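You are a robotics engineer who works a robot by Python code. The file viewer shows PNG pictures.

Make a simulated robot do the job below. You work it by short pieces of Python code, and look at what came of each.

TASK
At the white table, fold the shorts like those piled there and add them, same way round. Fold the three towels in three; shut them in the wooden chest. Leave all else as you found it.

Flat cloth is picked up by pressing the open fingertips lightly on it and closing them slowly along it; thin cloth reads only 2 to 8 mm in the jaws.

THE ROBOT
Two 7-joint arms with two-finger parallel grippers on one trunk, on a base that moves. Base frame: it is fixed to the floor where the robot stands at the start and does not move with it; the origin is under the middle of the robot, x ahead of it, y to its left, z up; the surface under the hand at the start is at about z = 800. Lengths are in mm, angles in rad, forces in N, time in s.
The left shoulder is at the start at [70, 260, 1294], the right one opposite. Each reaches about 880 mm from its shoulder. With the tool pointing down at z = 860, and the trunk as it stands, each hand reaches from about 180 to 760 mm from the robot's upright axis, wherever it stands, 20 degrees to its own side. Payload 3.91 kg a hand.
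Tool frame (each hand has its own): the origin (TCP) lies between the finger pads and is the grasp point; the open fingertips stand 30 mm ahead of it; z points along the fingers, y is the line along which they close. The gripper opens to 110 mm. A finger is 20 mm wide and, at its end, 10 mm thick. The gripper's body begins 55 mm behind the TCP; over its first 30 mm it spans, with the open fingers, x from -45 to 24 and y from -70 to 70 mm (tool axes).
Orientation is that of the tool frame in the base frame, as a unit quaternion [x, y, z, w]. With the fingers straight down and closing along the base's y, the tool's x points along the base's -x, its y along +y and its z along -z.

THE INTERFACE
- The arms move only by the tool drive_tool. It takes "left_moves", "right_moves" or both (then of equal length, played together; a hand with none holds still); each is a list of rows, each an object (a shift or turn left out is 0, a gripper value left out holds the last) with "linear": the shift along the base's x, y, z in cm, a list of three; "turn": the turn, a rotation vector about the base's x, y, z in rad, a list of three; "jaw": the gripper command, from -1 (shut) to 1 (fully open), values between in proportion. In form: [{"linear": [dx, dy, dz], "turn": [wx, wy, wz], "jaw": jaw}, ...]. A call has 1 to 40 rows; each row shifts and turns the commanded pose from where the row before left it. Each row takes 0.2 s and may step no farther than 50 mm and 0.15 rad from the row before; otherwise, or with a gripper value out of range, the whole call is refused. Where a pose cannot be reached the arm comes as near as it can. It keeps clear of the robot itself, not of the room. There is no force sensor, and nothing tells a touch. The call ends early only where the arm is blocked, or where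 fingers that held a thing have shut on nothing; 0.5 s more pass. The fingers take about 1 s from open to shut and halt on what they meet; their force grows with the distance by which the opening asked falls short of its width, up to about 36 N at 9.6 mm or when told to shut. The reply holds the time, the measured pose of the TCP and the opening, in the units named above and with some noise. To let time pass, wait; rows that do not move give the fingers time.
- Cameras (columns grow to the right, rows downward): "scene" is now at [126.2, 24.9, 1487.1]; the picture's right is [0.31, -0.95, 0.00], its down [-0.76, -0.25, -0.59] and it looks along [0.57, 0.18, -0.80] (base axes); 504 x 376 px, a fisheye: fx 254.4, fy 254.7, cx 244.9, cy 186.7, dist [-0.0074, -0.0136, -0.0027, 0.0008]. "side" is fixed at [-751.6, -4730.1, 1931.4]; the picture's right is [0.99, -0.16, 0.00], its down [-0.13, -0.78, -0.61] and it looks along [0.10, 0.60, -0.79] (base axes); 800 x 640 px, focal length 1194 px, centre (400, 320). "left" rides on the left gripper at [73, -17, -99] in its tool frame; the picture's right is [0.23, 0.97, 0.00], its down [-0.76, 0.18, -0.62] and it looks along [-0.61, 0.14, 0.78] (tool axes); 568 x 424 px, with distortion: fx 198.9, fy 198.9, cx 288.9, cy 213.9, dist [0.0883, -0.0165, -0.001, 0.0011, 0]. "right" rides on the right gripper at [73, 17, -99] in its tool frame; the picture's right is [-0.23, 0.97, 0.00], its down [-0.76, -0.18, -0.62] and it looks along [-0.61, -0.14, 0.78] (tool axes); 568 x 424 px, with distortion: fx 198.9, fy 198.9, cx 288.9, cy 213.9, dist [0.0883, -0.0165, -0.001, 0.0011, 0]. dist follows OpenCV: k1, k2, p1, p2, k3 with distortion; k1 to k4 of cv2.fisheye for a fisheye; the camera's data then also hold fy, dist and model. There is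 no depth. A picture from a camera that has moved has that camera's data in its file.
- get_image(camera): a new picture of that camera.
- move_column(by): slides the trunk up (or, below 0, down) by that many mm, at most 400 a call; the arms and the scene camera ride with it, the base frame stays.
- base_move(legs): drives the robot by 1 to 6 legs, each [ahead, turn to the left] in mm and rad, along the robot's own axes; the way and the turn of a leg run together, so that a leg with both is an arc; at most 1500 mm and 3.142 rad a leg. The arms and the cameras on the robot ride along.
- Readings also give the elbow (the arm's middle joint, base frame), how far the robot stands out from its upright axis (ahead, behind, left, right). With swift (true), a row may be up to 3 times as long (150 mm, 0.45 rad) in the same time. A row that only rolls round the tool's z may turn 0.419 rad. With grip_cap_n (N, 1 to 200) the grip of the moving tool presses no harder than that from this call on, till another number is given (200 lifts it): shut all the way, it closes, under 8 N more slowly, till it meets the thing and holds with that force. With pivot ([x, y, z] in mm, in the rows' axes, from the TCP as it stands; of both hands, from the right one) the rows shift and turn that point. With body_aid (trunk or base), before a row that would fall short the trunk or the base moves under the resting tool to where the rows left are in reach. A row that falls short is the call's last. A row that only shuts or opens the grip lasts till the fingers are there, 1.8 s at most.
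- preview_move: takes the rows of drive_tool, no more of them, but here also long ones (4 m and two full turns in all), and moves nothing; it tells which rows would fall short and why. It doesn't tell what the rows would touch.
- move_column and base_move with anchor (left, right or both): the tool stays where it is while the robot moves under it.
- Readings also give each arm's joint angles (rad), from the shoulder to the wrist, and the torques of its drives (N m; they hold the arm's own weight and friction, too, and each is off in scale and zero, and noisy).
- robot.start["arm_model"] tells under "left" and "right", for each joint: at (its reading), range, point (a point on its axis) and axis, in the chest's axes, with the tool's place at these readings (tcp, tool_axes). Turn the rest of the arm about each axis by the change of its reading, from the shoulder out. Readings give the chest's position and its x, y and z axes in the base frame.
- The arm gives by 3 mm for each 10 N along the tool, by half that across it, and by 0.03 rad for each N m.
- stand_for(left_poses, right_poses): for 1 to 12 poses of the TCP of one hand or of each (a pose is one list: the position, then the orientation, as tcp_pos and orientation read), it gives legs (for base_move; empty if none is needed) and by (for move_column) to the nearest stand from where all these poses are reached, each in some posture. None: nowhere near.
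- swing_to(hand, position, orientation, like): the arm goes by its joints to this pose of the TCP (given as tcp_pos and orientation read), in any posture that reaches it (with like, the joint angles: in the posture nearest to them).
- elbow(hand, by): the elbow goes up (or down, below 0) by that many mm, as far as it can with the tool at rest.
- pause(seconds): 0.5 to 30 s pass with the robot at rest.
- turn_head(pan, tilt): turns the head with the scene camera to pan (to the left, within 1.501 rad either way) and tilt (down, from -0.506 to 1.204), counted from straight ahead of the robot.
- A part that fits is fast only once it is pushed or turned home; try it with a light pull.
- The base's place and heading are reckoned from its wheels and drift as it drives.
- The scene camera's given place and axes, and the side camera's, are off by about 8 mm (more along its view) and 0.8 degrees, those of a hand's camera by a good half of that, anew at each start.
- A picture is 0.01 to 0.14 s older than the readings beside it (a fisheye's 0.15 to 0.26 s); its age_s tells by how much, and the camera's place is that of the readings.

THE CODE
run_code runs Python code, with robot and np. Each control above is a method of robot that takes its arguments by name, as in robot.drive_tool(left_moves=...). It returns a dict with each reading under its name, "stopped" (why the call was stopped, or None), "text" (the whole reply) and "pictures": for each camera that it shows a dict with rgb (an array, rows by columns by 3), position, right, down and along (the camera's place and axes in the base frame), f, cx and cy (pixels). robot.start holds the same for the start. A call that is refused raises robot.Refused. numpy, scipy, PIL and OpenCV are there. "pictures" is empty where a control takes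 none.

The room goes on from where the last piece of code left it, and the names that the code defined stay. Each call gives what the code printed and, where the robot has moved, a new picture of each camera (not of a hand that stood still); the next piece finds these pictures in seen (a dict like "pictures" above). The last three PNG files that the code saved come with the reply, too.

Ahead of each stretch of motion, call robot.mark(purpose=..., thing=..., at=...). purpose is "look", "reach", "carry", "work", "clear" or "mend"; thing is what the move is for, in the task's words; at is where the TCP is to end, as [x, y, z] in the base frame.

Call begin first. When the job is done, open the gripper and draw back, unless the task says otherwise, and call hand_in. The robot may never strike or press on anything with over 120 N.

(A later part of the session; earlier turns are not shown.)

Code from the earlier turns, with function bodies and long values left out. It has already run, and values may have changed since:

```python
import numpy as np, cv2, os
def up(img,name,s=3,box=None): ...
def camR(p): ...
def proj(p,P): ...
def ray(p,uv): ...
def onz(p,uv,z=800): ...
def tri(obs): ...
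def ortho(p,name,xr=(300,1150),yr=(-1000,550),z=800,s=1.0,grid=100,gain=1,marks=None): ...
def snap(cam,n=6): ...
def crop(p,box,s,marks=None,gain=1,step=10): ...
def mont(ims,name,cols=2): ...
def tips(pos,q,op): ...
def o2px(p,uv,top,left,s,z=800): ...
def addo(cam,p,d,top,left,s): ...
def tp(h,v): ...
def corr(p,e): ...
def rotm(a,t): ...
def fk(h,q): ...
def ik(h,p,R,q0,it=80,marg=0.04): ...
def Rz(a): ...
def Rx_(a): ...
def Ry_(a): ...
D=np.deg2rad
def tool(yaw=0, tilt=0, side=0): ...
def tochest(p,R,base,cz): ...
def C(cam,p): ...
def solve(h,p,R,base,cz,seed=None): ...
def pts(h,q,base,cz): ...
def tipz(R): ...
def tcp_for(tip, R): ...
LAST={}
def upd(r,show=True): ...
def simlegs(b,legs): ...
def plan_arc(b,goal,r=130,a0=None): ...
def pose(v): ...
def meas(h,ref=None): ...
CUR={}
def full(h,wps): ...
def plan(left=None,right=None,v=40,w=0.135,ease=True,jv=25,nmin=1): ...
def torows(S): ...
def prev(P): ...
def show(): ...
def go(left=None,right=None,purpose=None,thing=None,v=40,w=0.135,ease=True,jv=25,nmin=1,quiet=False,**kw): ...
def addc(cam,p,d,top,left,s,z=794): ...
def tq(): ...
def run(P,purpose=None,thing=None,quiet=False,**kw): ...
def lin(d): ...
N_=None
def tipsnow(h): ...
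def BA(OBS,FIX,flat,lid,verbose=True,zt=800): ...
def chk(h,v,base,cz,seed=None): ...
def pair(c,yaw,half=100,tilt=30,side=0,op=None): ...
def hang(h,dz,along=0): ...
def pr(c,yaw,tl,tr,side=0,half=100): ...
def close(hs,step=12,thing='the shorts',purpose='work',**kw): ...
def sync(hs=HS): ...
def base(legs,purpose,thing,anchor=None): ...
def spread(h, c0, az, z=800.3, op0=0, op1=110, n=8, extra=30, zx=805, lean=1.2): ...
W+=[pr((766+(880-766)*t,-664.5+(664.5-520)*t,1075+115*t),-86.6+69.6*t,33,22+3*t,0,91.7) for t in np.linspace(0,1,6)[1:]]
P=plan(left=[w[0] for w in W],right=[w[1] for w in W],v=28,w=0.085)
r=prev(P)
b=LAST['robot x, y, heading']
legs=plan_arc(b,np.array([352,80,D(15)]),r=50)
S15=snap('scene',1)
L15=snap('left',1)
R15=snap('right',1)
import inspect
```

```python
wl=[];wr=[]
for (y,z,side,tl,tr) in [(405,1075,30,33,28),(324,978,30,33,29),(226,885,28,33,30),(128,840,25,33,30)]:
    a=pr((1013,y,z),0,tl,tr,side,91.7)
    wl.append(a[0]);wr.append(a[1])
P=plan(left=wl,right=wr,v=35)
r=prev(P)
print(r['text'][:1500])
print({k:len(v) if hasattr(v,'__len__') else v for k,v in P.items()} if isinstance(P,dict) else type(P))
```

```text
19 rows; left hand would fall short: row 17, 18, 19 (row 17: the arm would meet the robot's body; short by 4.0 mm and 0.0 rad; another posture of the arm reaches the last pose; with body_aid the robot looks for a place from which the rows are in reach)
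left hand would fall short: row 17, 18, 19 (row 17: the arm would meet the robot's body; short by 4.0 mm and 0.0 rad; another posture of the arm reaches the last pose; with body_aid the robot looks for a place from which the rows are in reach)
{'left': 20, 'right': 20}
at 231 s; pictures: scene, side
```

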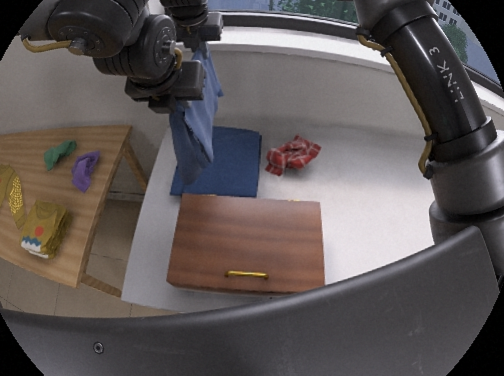

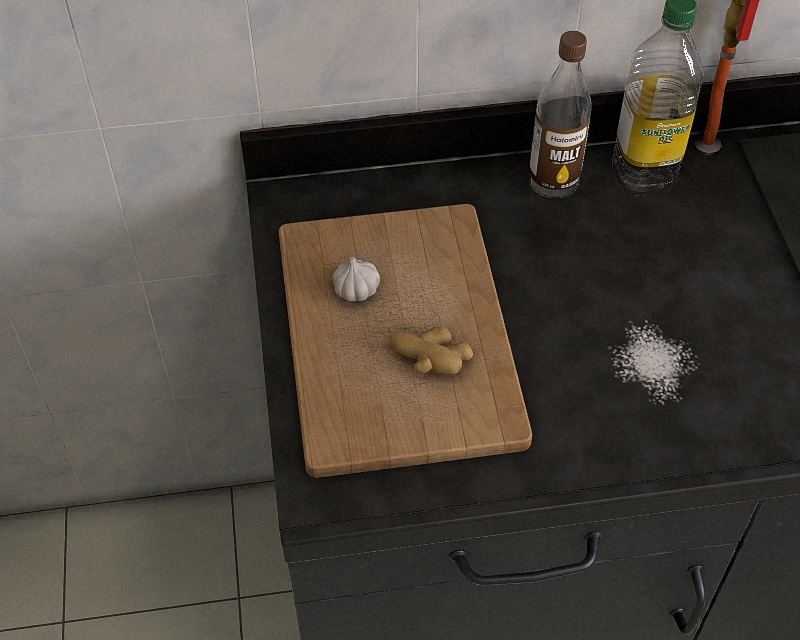

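```python
def mk(sides,tl=(33,33,33,33),tr=(28,29,30,30),yawl=0):
    wl=[];wr=[]
    for i,(y,z) in enumerate([(405,1075),(324,978),(226,885),(128,840)]):
        a=pr((1013,y,z),0,tl[i],tr[i],sides[i],91.7)
        l=list(a[0]); l[3]=yawl*(i+1)/4
        wl.append(tuple(l));wr.append(a[1])
    return plan(left=wl,right=wr,v=35)
for nm,P in [('s15',mk((30,26,20,15))),('s10',mk((25,20,15,8))),('s25 t28',mk((30,30,28,25),tl=(33,31,29,28),tr=(27,27,27,27))),('s20 t38',mk((30,27,24,20),tl=(33,35,37,38)))]:
    r=prev(P); print(nm,r['text'][:260].split('\n')[0])
```

```text
19 rows; every row is in reach
s15 every row is in reach
19 rows; right hand would fall short: row 6, 7 (row 6: joint 2, 3 at its end (1 is at the shoulder); short by 23.0 mm and 0.035 rad; another posture of the arm reaches the last pose; with body_aid the robot looks for a place from which the rows are in reach)
s10 right hand would fall short: row 6, 7 (row 6: joint 2, 3 at its end (1 is at the shoulder); short by 23.0 mm and 0.035 rad; another posture of the arm reaches the last pose; with body_aid the robot looks for a place from which the rows are in reach)
19 rows; left hand would fall short: row 17, 18, 19 (row 17: joint 2, 5 at its end (1 is at the shoulder); short by 12.0 mm and 0.0 rad; the last pose is in reach with the trunk moved by -100.0 mm; with body_aid the robot looks for a place from which the rows are in reach)
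s25 t28 left hand would fall short: row 17, 18, 19 (row 17: joint 2, 5 at its end (1 is at the shoulder); short by 12.0 mm and 0.0 rad; the last pose is in reach with the trunk moved by -100.0 mm; with body_aid the robot looks for a place from which the rows are in re
19 rows; left hand would fall short: row 19 (row 19: the arm would meet the robot's body; short by 10.0 mm and 0.0 rad; another posture of the arm reaches the last pose; with body_aid the robot looks for a place from which the rows are in reach)
s20 t38 left hand would fall short: row 19 (row 19: the arm would meet the robot's body; short by 10.0 mm and 0.0 rad; another posture of the arm reaches the last pose; with body_aid the robot looks for a place from which the rows are in reach)
at 231 s; pictures: scene, side
```

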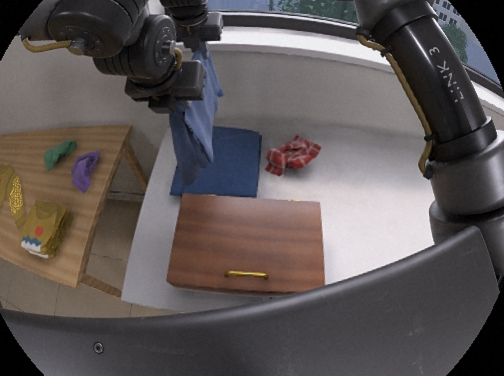

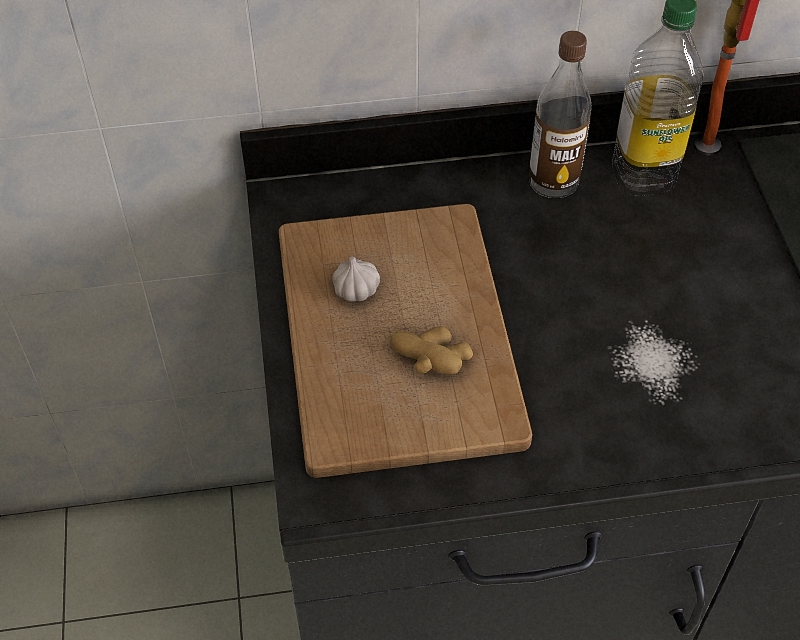

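```python
def bodypts(v):
    Rm=tool(v[3],v[4],v[5]); Rm=Rm.as_matrix() if hasattr(Rm,'as_matrix') else Rm
    tip=np.array(v[:3],float); pts=[]
    for zz in np.arange(-85,-260,-10):
        yy=70 if zz>-150 else 45
        for x in (-45,24):
            for y in np.linspace(-yy,yy,9): pts.append(tip+Rm@np.array([x,y,zz]))
    return np.array(pts)
def boxdist(pts,lo,hi):
    d=np.maximum(np.maximum(np.array(lo)-pts,pts-np.array(hi)),0); return np.linalg.norm(d,axis=1).min()
for tl,sd in [(33,15),(30,15),(28,20),(25,20),(25,25),(22,25)]:
    v=(921.3,128,840,0,tl,sd,0)
    print(tl,sd,round(boxdist(bodypts(v),(580,-83,800),(820,287,908)),1),[round(float(chk('left',np.array(v,float),(362.3,97.3,0.251),cz)[0]),1) for cz in (1294,1244,1194,1170)])
for cz in (1294,1244,1194,1170):
    out=[]
    for (y,z,sd,tl,tr) in [(405,1075,30,33,28),(324,978,28,31,28),(226,885,25,28,27),(128,840,22,25,25)]:
        out.append((round(float(chk('left',np.array((921.3,y,z,0,tl,sd,0.)),(362.3,97.3,0.251),cz)[0]),1),round(float(chk('right',np.array((1104.7,y,z,0,tr,sd,0.)),(362.3,97.3,0.251),cz)[0]),1)))
    print(cz,out)
```

```text
33 15 0.0 [0.0, 0.0, 0.0, 5.0]
30 15 0.0 [0.0, 0.0, 0.0, 7.0]
28 20 0.2 [0.0, 2.0, 1.0, 13.0]
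25 20 6.2 [0.0, 7.0, 3.0, 15.0]
25 25 3.5 [0.0, 0.0, 14.0, 23.0]
22 25 9.0 [0.0, 21.0, 20.0, 29.0]
1294 [(0.0, 6.0), (0.0, 0.0), (0.0, 0.0), (0.0, 0.0)]
1244 [(0.0, 5.0), (0.0, 0.0), (0.0, 0.0), (11.0, 0.0)]
1194 [(0.0, 7.0), (0.0, 0.0), (0.0, 0.0), (8.0, 0.0)]
1170 [(0.0, 4.0), (0.0, 0.0), (0.0, 0.0), (18.0, 0.0)]
at 231 s; pictures: none, as the robot has not moved
```

```python
for hd in (0.251,0.15,0.1,0.05,0.0,-0.05):
    out=[]
    for (y,z,sd,tl,tr) in [(324,978,28,31,28),(226,885,25,27,27),(128,840,20,18,24),(60,832,15,15,22)]:
        out.append((round(float(chk('left',np.array((921.3,y,z,0,tl,sd,0.)),(362.3,97.3,hd),1294)[0]),1),round(float(chk('right',np.array((1104.7,y,z,0,tr,sd,0.)),(362.3,97.3,hd),1294)[0]),1)))
    print(hd,out)
for v in [(921.3,226,885,0,27,25,0),(921.3,128,840,0,18,20,0),(921.3,60,830,0,15,15,0)]:
    print(boxdist(bodypts(v),(580,-83,800),(820,287,908)))
ortho(C('scene',seen['scene']),'a.png',xr=(520,1000),yr=(-150,400),z=906,s=1.5,grid=50)
```

```text
0.251 [(0.0, 0.0), (0.0, 0.0), (0.0, 0.0), (43.0, 0.0)]
0.15 [(0.0, 0.0), (0.0, 0.0), (0.0, 0.0), (11.0, 0.0)]
0.1 [(0.0, 11.0), (0.0, 0.0), (0.0, 0.0), (0.0, 0.0)]
0.05 [(0.0, 24.0), (0.0, 0.0), (0.0, 0.0), (0.0, 0.0)]
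0.0 [(0.0, 39.0), (0.0, 10.0), (0.0, 0.0), (2.0, 0.0)]
-0.05 [(0.0, 56.0), (0.0, 24.0), (0.0, 4.0), (0.0, 0.0)]
18.928011682304707
20.97553455630334
27.111122701435164
at 231 s; pictures: a.png
```

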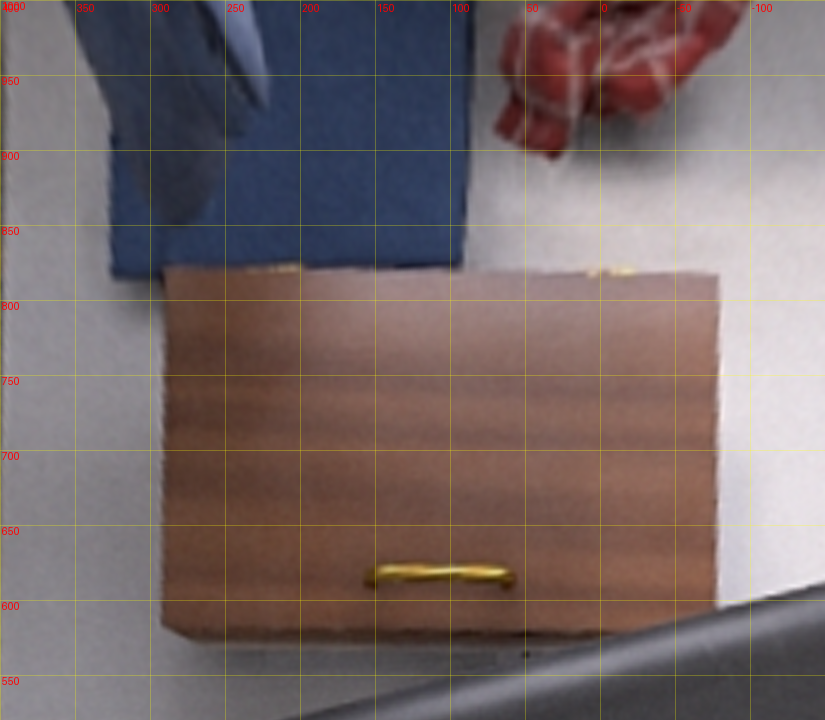

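```python
wl=[];wr=[]
for (y,z,sd,tl,tr) in [(400,1075,30,33,28),(324,978,29,31,28),(226,885,25,27,27)]:
    a=pr((1013,y,z),0,tl,tr,sd,91.7); wl.append(a[0]);wr.append(a[1])
P=plan(left=wl,right=wr,v=33)
r=prev(P); print(r['text'][:300])
if 'every row is in reach' in r['text']:
    run(P,'carry','the folded shorts onto the pile')
    show()
```

```text
17 rows; every row is in reach
every row is in reach
t 235.5 17 rows cz 1295.2
  left tip [922.9, 225.2, 885.2, -0.0, 27.1, 25.1, 8.0] err [1.6, -0.8, 0.2, -0.0, 0.1, 0.1] q [1.54, -0.37, -2.23, 1.27, -1.29, -0.38, -0.18] elb [743.0, 294.0, 1266.0]
  right tip [1105.1, 225.0, 884.5, -0.3, 26.6, 25.3, 7.0] err [0.4, -1.0, -0.5, -0.3, -0.4, 0.3] q [1.49, 0.09, -2.19, 1.03, -0.46, -0.12, -0.15] elb [866.0, -57.0, 1247.0]
  left tip [922.9, 225.2, 885.2, -0.0, 27.1, 25.1, 8.0] err [1.6, -0.8, 0.2, -0.0, 0.1, 0.1] q [1.54, -0.37, -2.23, 1.27, -1.29, -0.38, -0.18] elb [743.0, 294.0, 1266.0]
  right tip [1105.1, 225.0, 884.5, -0.3, 26.6, 25.3, 7.0] err [0.4, -1.0, -0.5, -0.3, -0.4, 0.3] q [1.49, 0.09, -2.19, 1.03, -0.46, -0.12, -0.15] elb [866.0, -57.0, 1247.0]
at 236 s; pictures: scene, right, left, side
```

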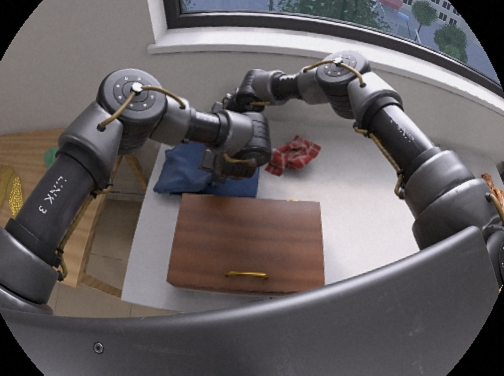

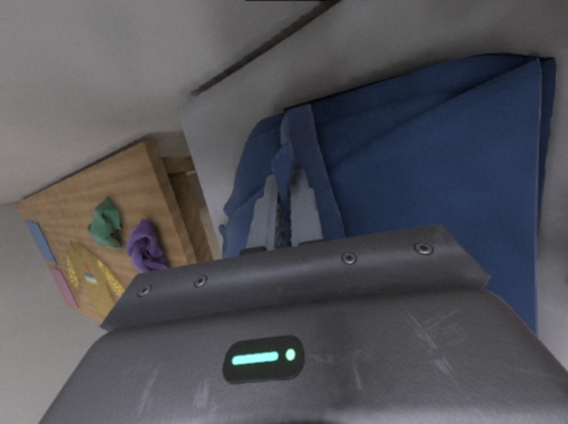

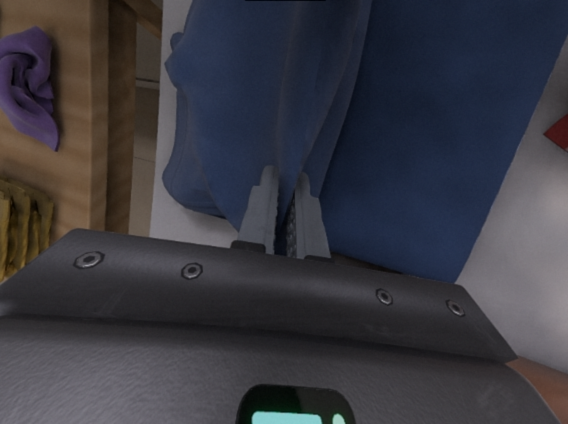

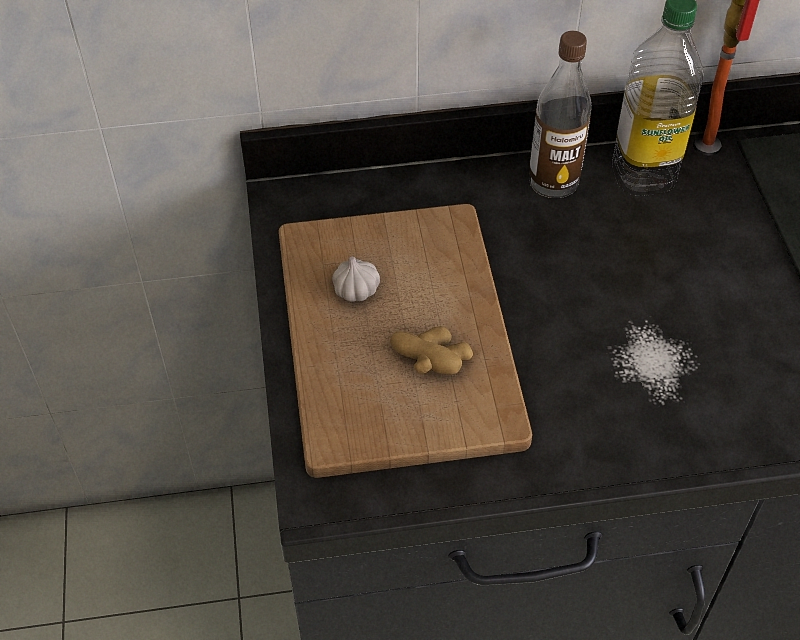

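```python
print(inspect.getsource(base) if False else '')
r=base([[0,-0.18]],'carry','the folded shorts onto the pile',anchor='both')
print(LAST['text'][:400] if isinstance(LAST,dict) else '')
show()
a=pr((1013,132,842),0,18,24,20,91.7)
P=plan(left=[a[0]],right=[a[1]],v=25)
r=prev(P); print(r['text'][:300])
if 'every row is in reach' in r['text']:
    run(P,'carry','the folded shorts onto the pile')
```

```text
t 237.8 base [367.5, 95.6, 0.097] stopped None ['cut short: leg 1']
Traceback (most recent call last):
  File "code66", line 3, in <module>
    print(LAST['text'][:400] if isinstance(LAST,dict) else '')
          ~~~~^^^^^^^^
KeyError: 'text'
at 238 s; pictures: scene, side
```

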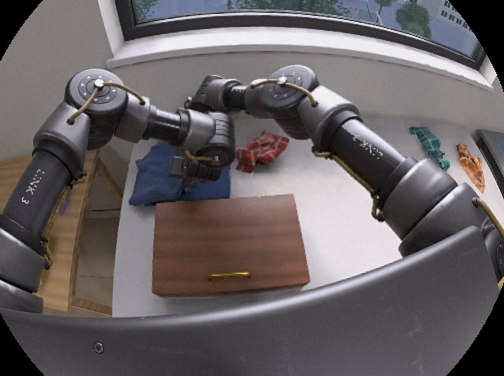

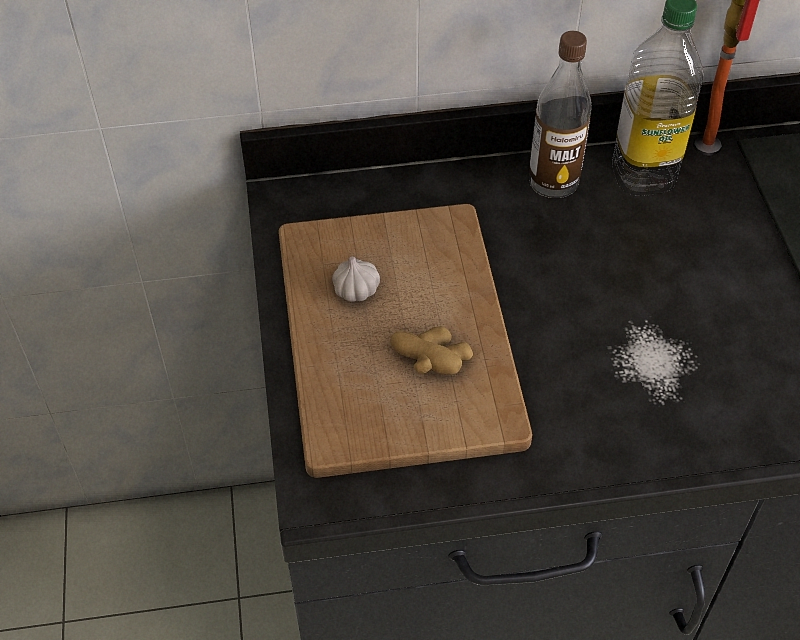

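```python
show(); print(CUR)
ortho(C('scene',seen['scene']),'a.png',xr=(780,1220),yr=(-50,460),z=821,s=1.8,grid=50,gain=1.4)
```

```text
left tip [922.3, 226.0, 885.2, -0.1, 27.0, 24.7, 8.0] err [0.0, 0.0, 0.0, 0.0, 0.0, 0.0] q [1.56, -0.2, -2.22, 1.48, -1.36, -0.42, 0.0] elb [786.0, 298.0, 1271.0]
  right tip [1104.8, 226.7, 885.0, -0.2, 27.2, 24.9, 7.0] err [0.0, 0.0, 0.0, 0.0, 0.0, 0.0] q [1.42, -0.18, -2.19, 0.67, -0.48, 0.05, -0.26] elb [811.0, -30.0, 1221.0]
{'left': array([ 9.22327724e+02,  2.25954427e+02,  8.85212886e+02, -1.29394983e-01,
        2.69631025e+01,  2.47279372e+01,  0.00000000e+00]), 'right': array([ 1.10484985e+03,  2.26684135e+02,  8.84995521e+02, -1.61443106e-01,
        2.72114704e+01,  2.48756286e+01,  0.00000000e+00])}
at 238 s; pictures: a.png
```

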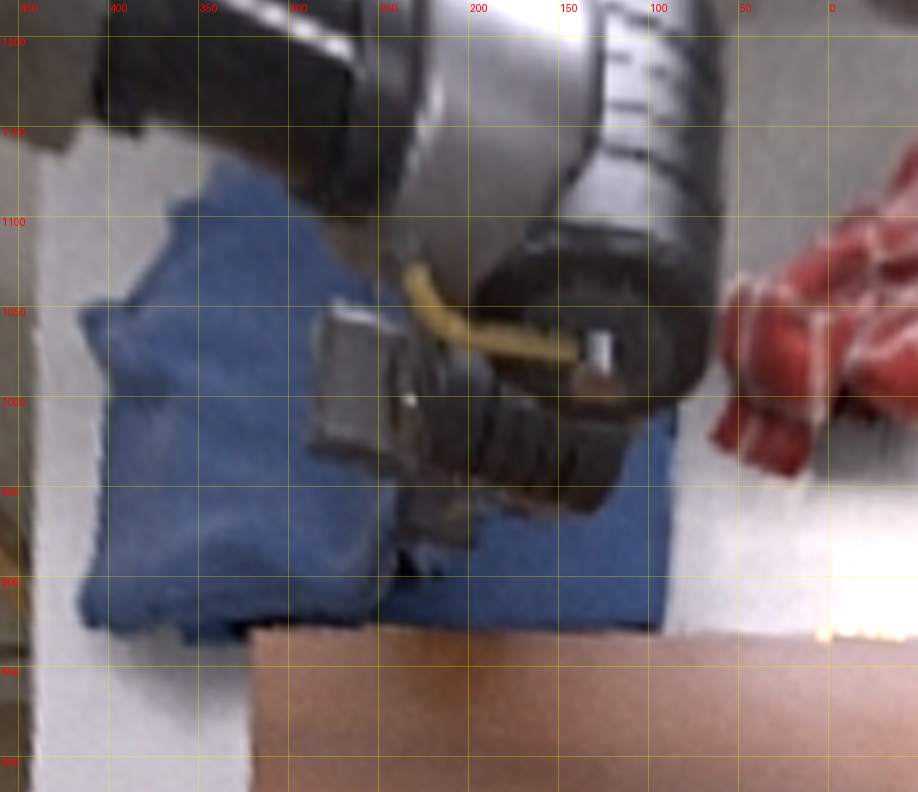

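```python
a=pr((1013,134,842),0,18,24,20,91.7)
P=plan(left=[a[0]],right=[a[1]],v=25)
r=prev(P); print(r['text'][:300])
if 'every row is in reach' in r['text']:
    run(P,'carry','the folded shorts onto the pile')
    p=snap('scene',1)
    ortho(C('scene',p),'a.png',xr=(780,1220),yr=(-50,460),z=826,s=1.8,grid=50,gain=1.4)
```

```text
6 rows; every row is in reach
every row is in reach
t 239.9 6 rows cz 1294.8
  left tip [920.7, 137.3, 847.4, 0.2, 18.7, 21.0, 8.0] err [-0.6, 3.3, 5.4, 0.2, 0.7, 1.0] q [1.46, -0.42, -2.26, 1.03, -1.26, -0.15, -0.18] elb [759.0, 218.0, 1238.0]
  right tip [1104.0, 137.3, 847.4, 0.4, 24.2, 21.0, 7.7] err [-0.7, 3.3, 5.4, 0.4, 0.2, 1.0] q [1.39, -0.0, -2.17, 0.8, -0.49, 0.05, -0.39] elb [826.0, -95.0, 1211.0]
at 240 s; pictures: scene, right, left, side, a.png
```

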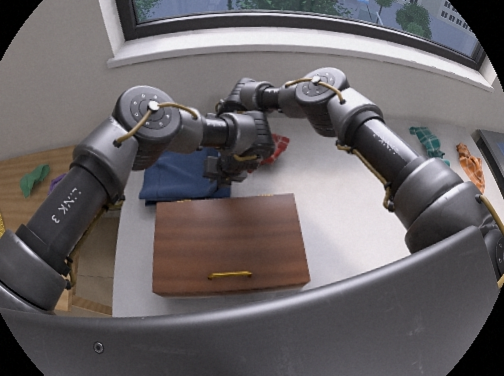

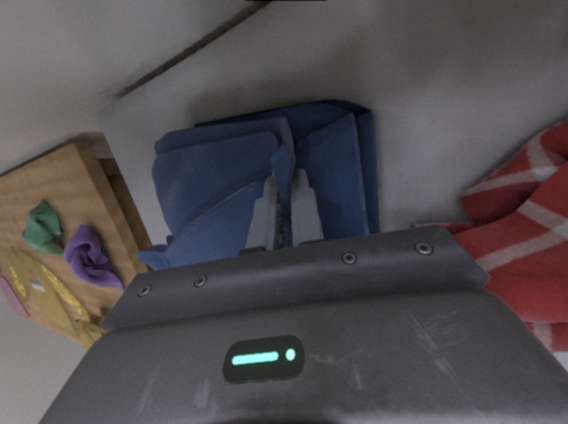

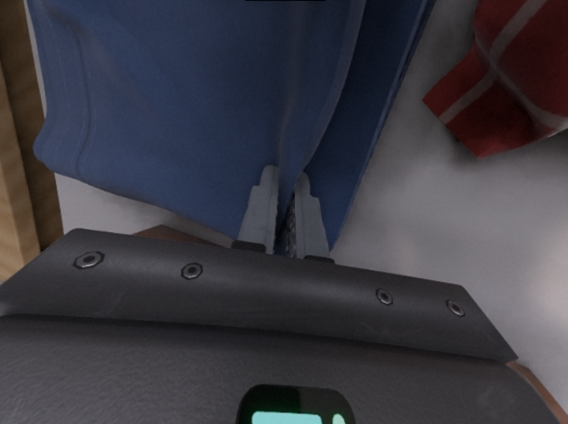

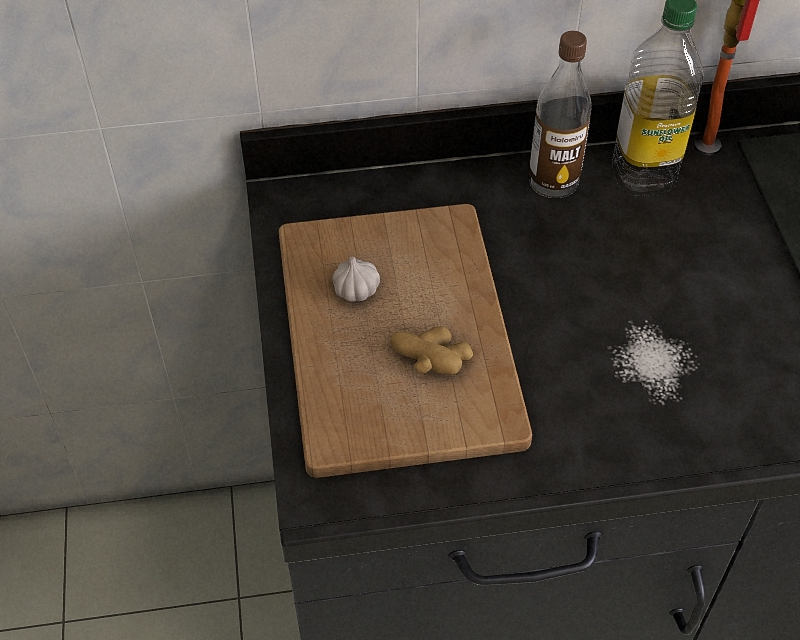

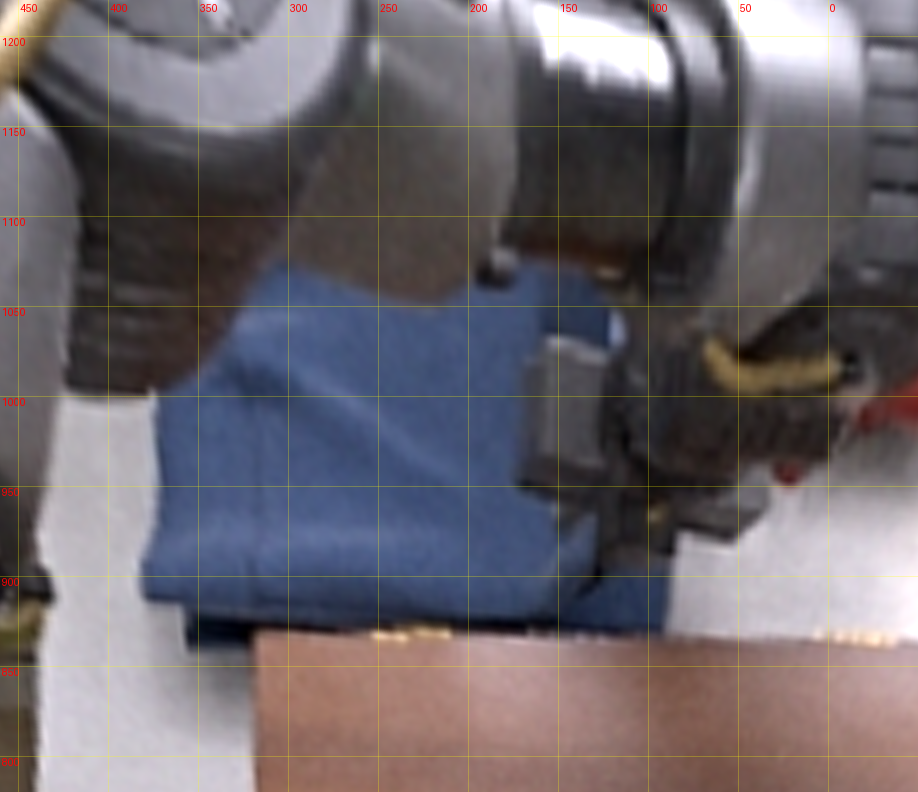

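```python
a=pr((1004,127,838),0,16,24,20,91.7)
P=plan(left=[a[0]],right=[a[1]],v=12)
r=prev(P); print(r['text'][:300])
if 'every row is in reach' in r['text']:
    run(P,'carry','the folded shorts onto the pile')
    go(left=[(N_,112,846,N_,N_,14,44)],right=[(N_,112,846,N_,N_,14,44)],purpose='clear',thing='the shorts',v=10,jv=15)
    p=snap('scene',1)
    ortho(C('scene',p),'a.png',xr=(780,1220),yr=(-50,460),z=830,s=1.8,grid=50,gain=1.4)
```

```text
2 rows; every row is in reach
every row is in reach
t 240.8 2 rows cz 1296.0
  left tip [915.4, 132.8, 845.8, 0.1, 17.6, 21.1, 8.0] err [3.1, 5.8, 7.8, 0.1, 1.6, 1.1] q [1.42, -0.42, -2.2, 0.99, -1.31, -0.18, -0.22] elb [757.0, 217.0, 1229.0]
  right tip [1097.2, 130.1, 845.4, 0.2, 24.6, 21.1, 8.0] err [1.5, 3.1, 7.4, 0.2, 0.6, 1.1] q [1.4, 0.04, -2.16, 0.87, -0.48, -0.0, -0.38] elb [829.0, -109.0, 1214.0]
t 242.2 5 rows cz 1295.8
  left tip [914.0, 115.5, 847.9, -0.1, 16.4, 14.3, 44.4] err [1.7, 3.5, 1.9, -0.1, 0.4, 0.3] q [1.45, -0.35, -2.13, 1.09, -1.25, -0.2, -0.19] elb [767.0, 239.0, 1237.0]
  right tip [1095.4, 112.2, 846.1, -0.1, 23.8, 14.1, 43.8] err [-0.3, 0.2, 0.1, -0.1, -0.2, 0.1] q [1.43, 0.0, -2.2, 0.87, -0.59, -0.01, -0.37] elb [829.0, -96.0, 1225.0]
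at 242 s; pictures: scene, right, left, side, a.png
```

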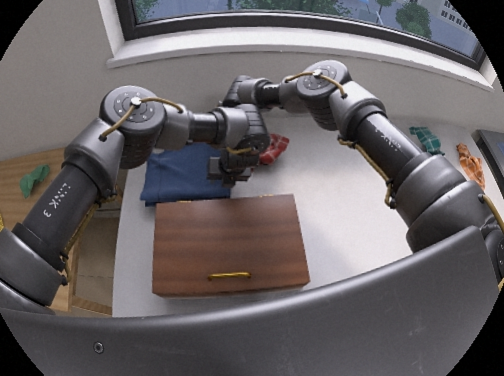

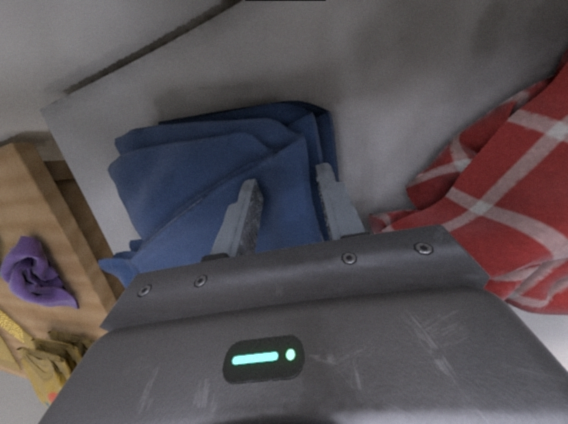

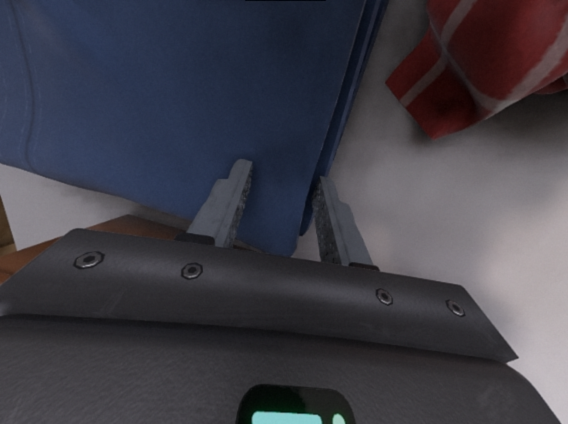

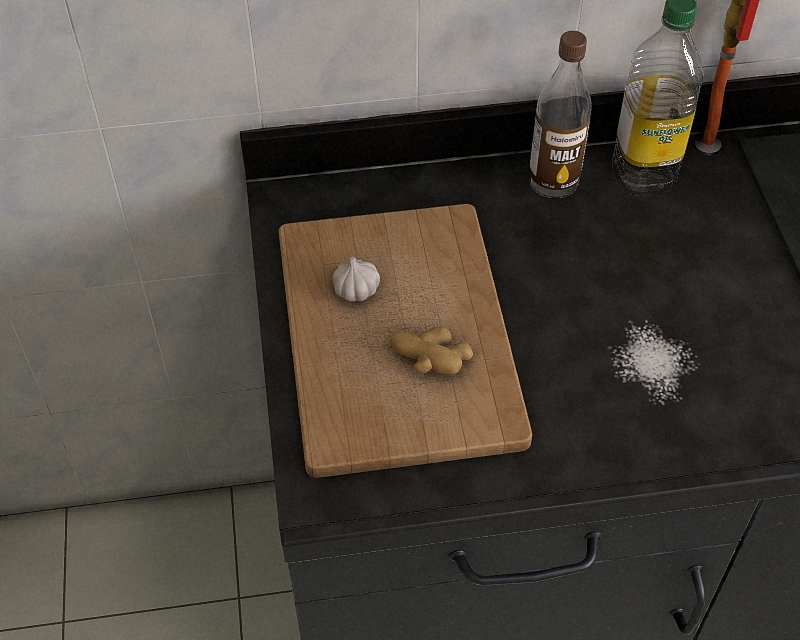

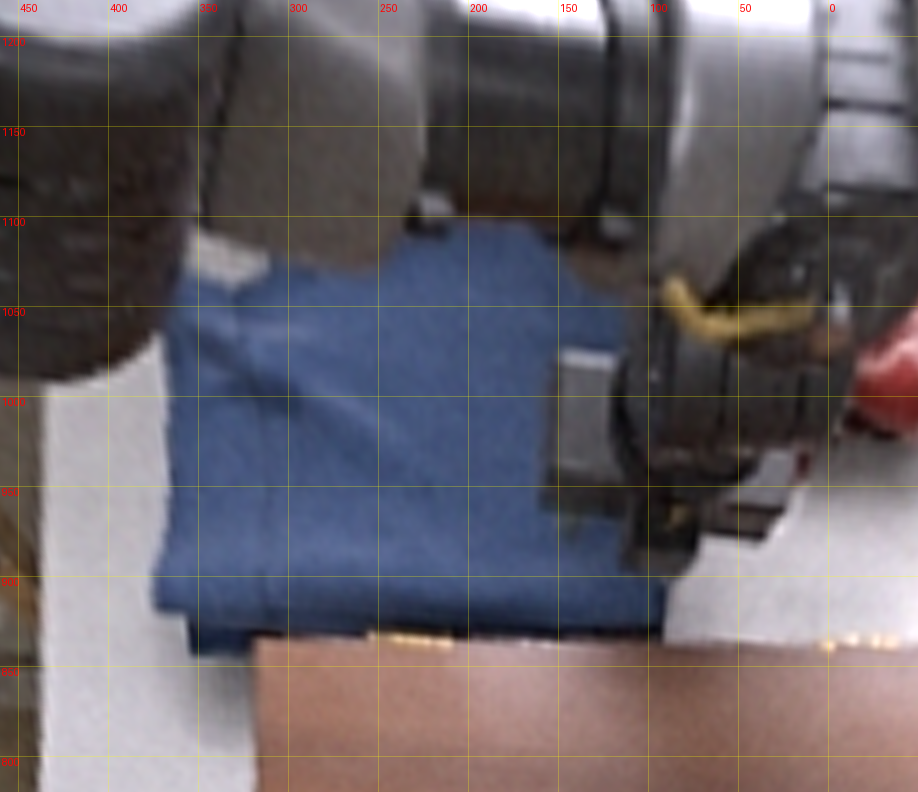

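```python
P=plan(left=[(916,118,890,0,18,10,60),(900,250,990,0,15,0,60)],right=[(1092,110,890,0,24,10,60),(1020,-40,1010,0,20,0,60)],v=35)
r=prev(P); print(r['text'][:300])
if 'every row is in reach' in r['text']:
    run(P,'clear','the shorts')
    ps=snap('scene',2); pl=snap('left',2); prr=snap('right',2)
    ortho(C('scene',ps),'a.png',xr=(780,1220),yr=(-50,460),z=835,s=1.8,grid=50,gain=1.4)
    ortho(C('left',pl),'b.png',xr=(780,1220),yr=(-50,460),z=835,s=1.8,grid=50,gain=1.8)
```

```text
9 rows; every row is in reach
every row is in reach
t 244.8 9 rows cz 1294.9
  left tip [901.6, 253.0, 991.3, -0.1, 15.6, -0.1, 60.5] err [1.6, 3.0, 1.3, -0.1, 0.6, -0.1] q [1.78, 0.26, -1.96, 1.84, -1.16, -0.16, -0.11] elb [771.0, 465.0, 1362.0]
  right tip [1019.8, -40.0, 1009.8, 0.1, 20.0, -0.0, 59.8] err [-0.2, 0.0, -0.2, 0.1, 0.0, -0.0] q [1.87, 0.36, -2.13, 1.62, -1.03, -0.09, -0.22] elb [822.0, -231.0, 1385.0]
at 245 s; pictures: scene, right, left, side, a.png, b.png
```

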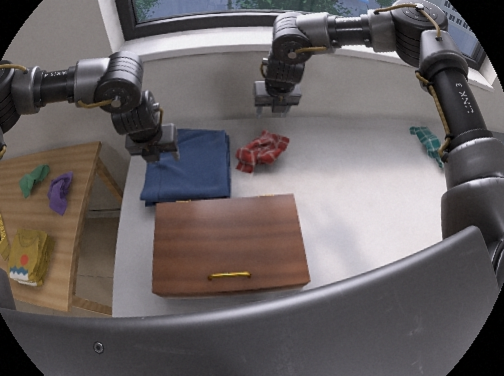

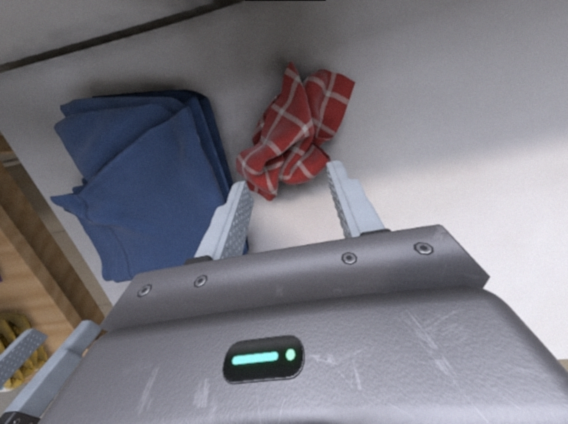

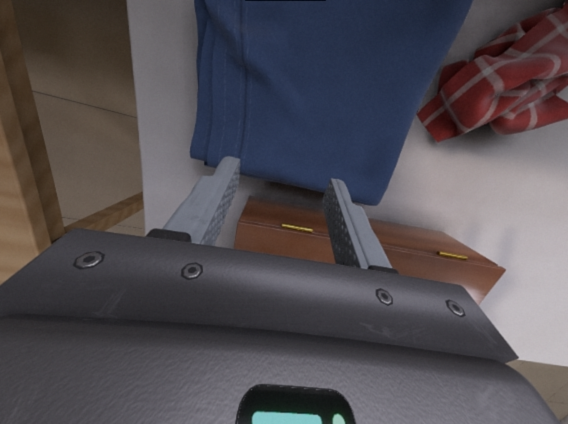

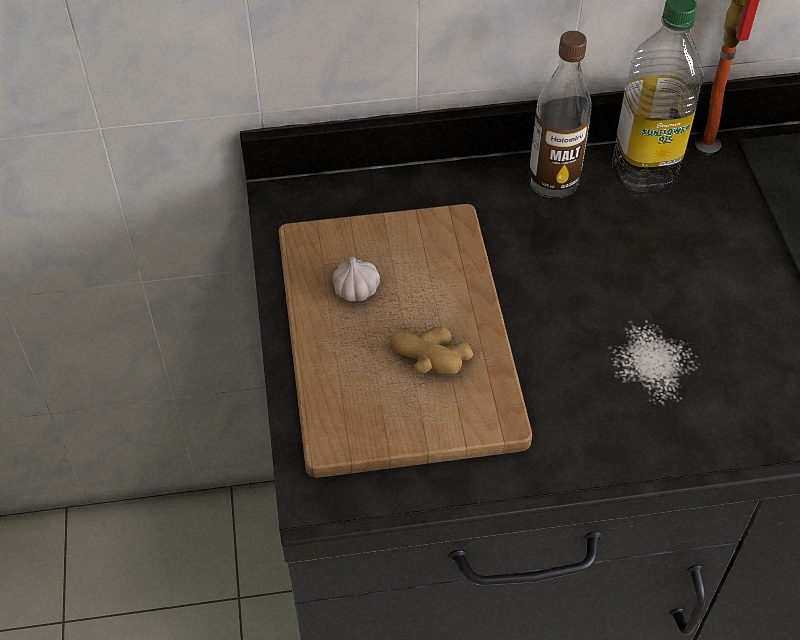

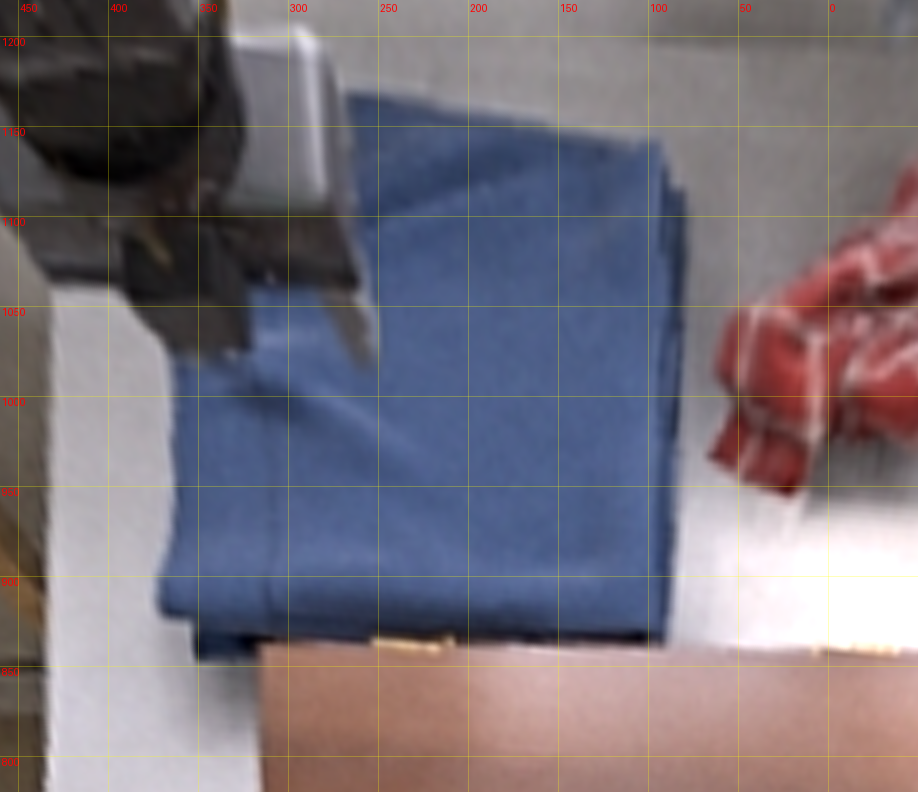

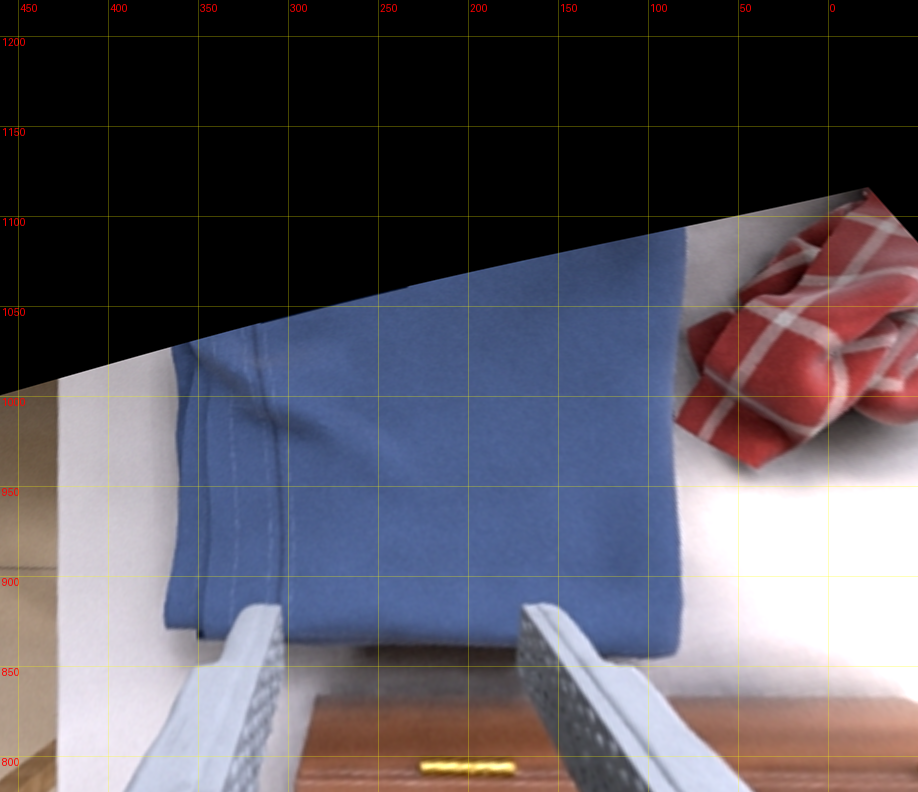

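```python
sync()
crop(prr,(30,60,260,300),4,gain=1.8).save('a.png')
crop(prr,(220,45,370,215),5,gain=1.6).save('b.png')
crop(ps,(130,110,300,215),6,gain=1.3).save('c.png')
```

```text
at 245 s; pictures: a.png, b.png, c.png
```

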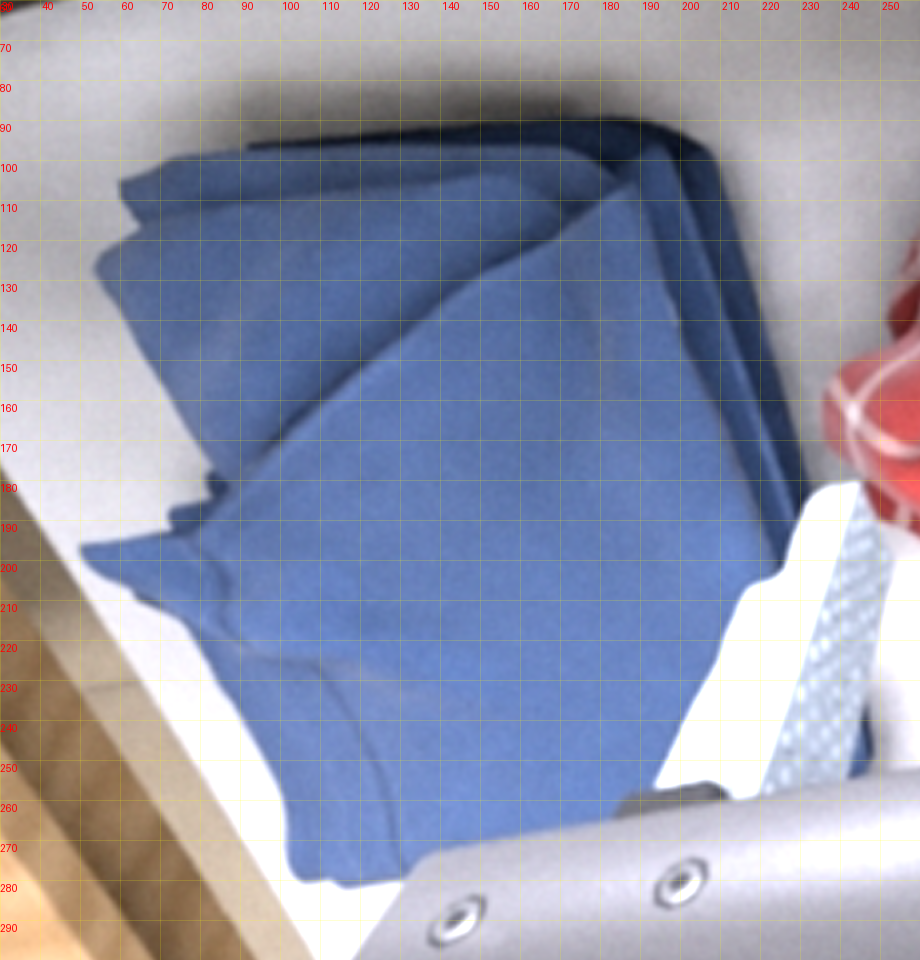

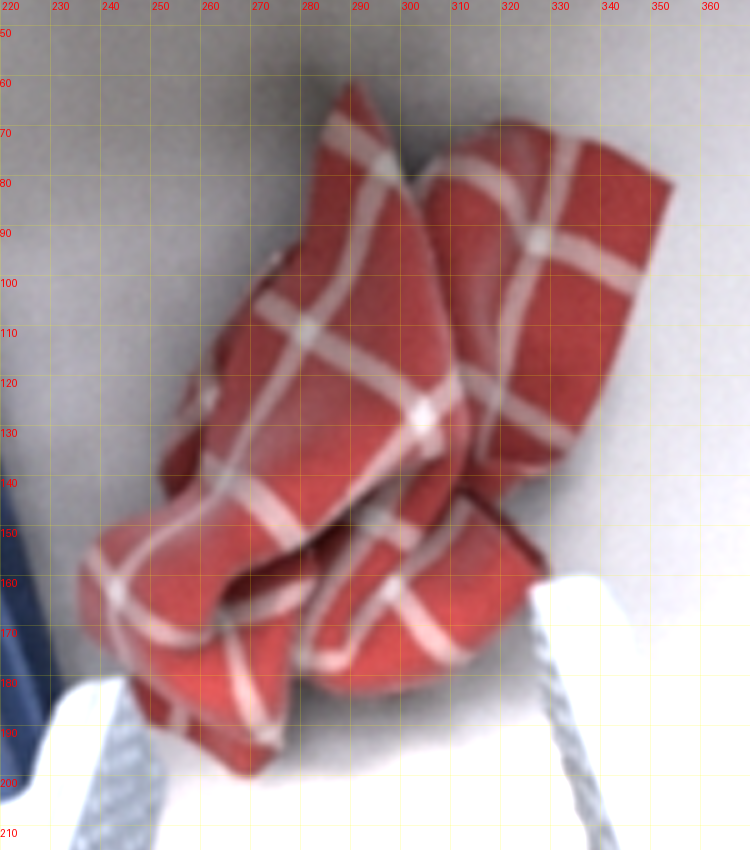

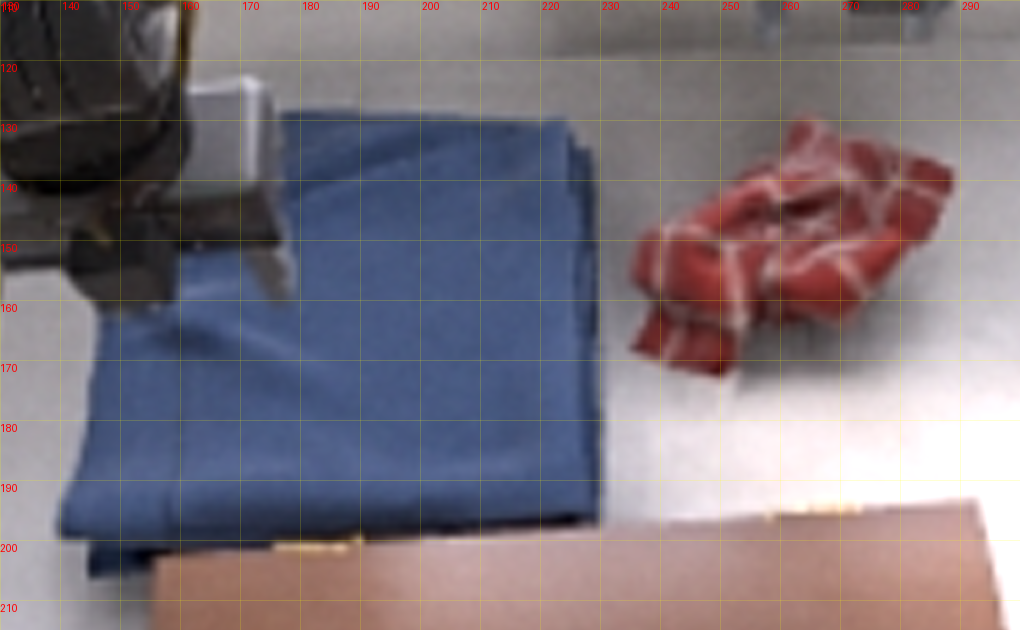

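```python
cl=C('left',pl); cr=C('right',prr); cs=C('scene',ps)
print('near waist corner',tri([(cl,(191,157)),(cs,(139.5,199.5)),(cr,(104,280))]))
print('near waist corner l/r',tri([(cl,(191,157)),(cr,(104,280))]))
for z in (830,840,850,860,870,880):
    print(z,np.round(onz(cr,(50,197),z)),np.round(onz(cr,(72,188),z)),np.round(onz(cr,(81,180),z)),np.round(onz(cr,(54,126),z)),np.round(onz(cr,(60,105),z)))
print('crease/waistband cross',tri([(cl,(244,60)),(cr,(106,225))]))
crop(pl,(170,0,420,220),4,gain=2.0).save('a.png')
```

```text
near waist corner (array([875.59738026, 367.85981433, 842.85386085]), [4.1, 1.9, 4.9])
near waist corner l/r (array([878.25105566, 363.30470504, 848.79016104]), [3.8, 3.8])
830 [[1048.  391.  830.]] [[1055.  345.  830.]] [[1065.  322.  830.]] [[1147.  314.  830.]] [[1170.  287.  830.]]
840 [[1048.  377.  840.]] [[1055.  332.  840.]] [[1064.  310.  840.]] [[1144.  302.  840.]] [[1166.  276.  840.]]
850 [[1048.  364.  850.]] [[1055.  320.  850.]] [[1064.  299.  850.]] [[1141.  291.  850.]] [[1163.  266.  850.]]
860 [[1048.  350.  860.]] [[1055.  308.  860.]] [[1063.  287.  860.]] [[1138.  280.  860.]] [[1159.  255.  860.]]
870 [[1048.  337.  870.]] [[1054.  296.  870.]] [[1063.  276.  870.]] [[1135.  268.  870.]] [[1155.  245.  870.]]
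880 [[1048.  323.  880.]] [[1054.  283.  880.]] [[1062.  264.  880.]] [[1132.  257.  880.]] [[1151.  234.  880.]]
crease/waistband cross (array([987.55032321, 307.81519438, 845.95725259]), [3.1, 3.1])
at 245 s; pictures: a.png
```

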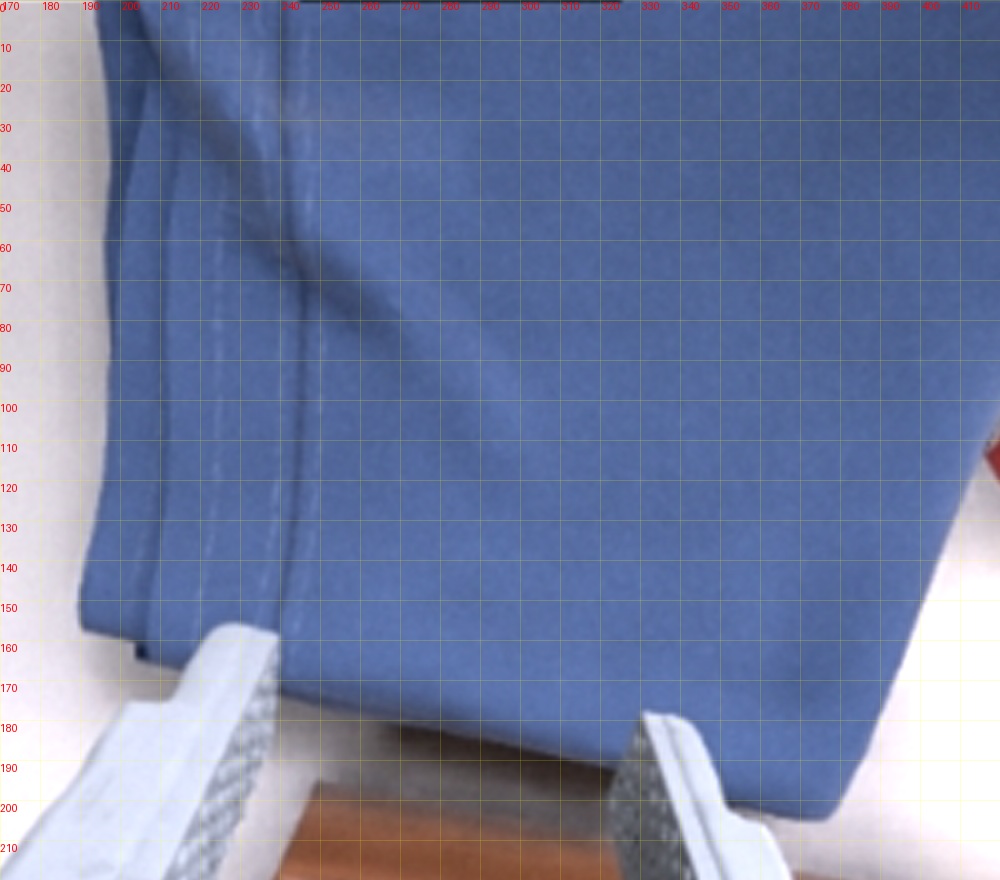

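```python
crop(pl,(405,0,568,150),6,gain=1.7).save('a.png')
ortho(cr,'b.png',xr=(920,1200),yr=(-180,110),z=815,s=3.2,grid=25,gain=1.5)
print('A',tri([(cr,(354.5,82)),(cs,(289,138.5))]))
print('C',tri([(cr,(291,61)),(cs,(264,129.5))]))
print('B',tri([(cl,(417,113)),(cs,(235,168))]))
print('B2',tri([(cl,(437,142)),(cs,(250,173)),(cr,(270,201))]))
```

```text
A (array([1111.09593847, -144.66678295,  799.66327389]), [1.3, 1.3])
C (array([1157.97665303,  -57.86934504,  804.70438346]), [2.3, 2.3])
B (array([992.2845531 ,  65.37783337, 801.8034926 ]), [1.1, 1.1])
B2 (array([961.98024299,  20.64758444, 809.29631716]), [0.1, 1.5, 1.6])
at 245 s; pictures: a.png, b.png
```

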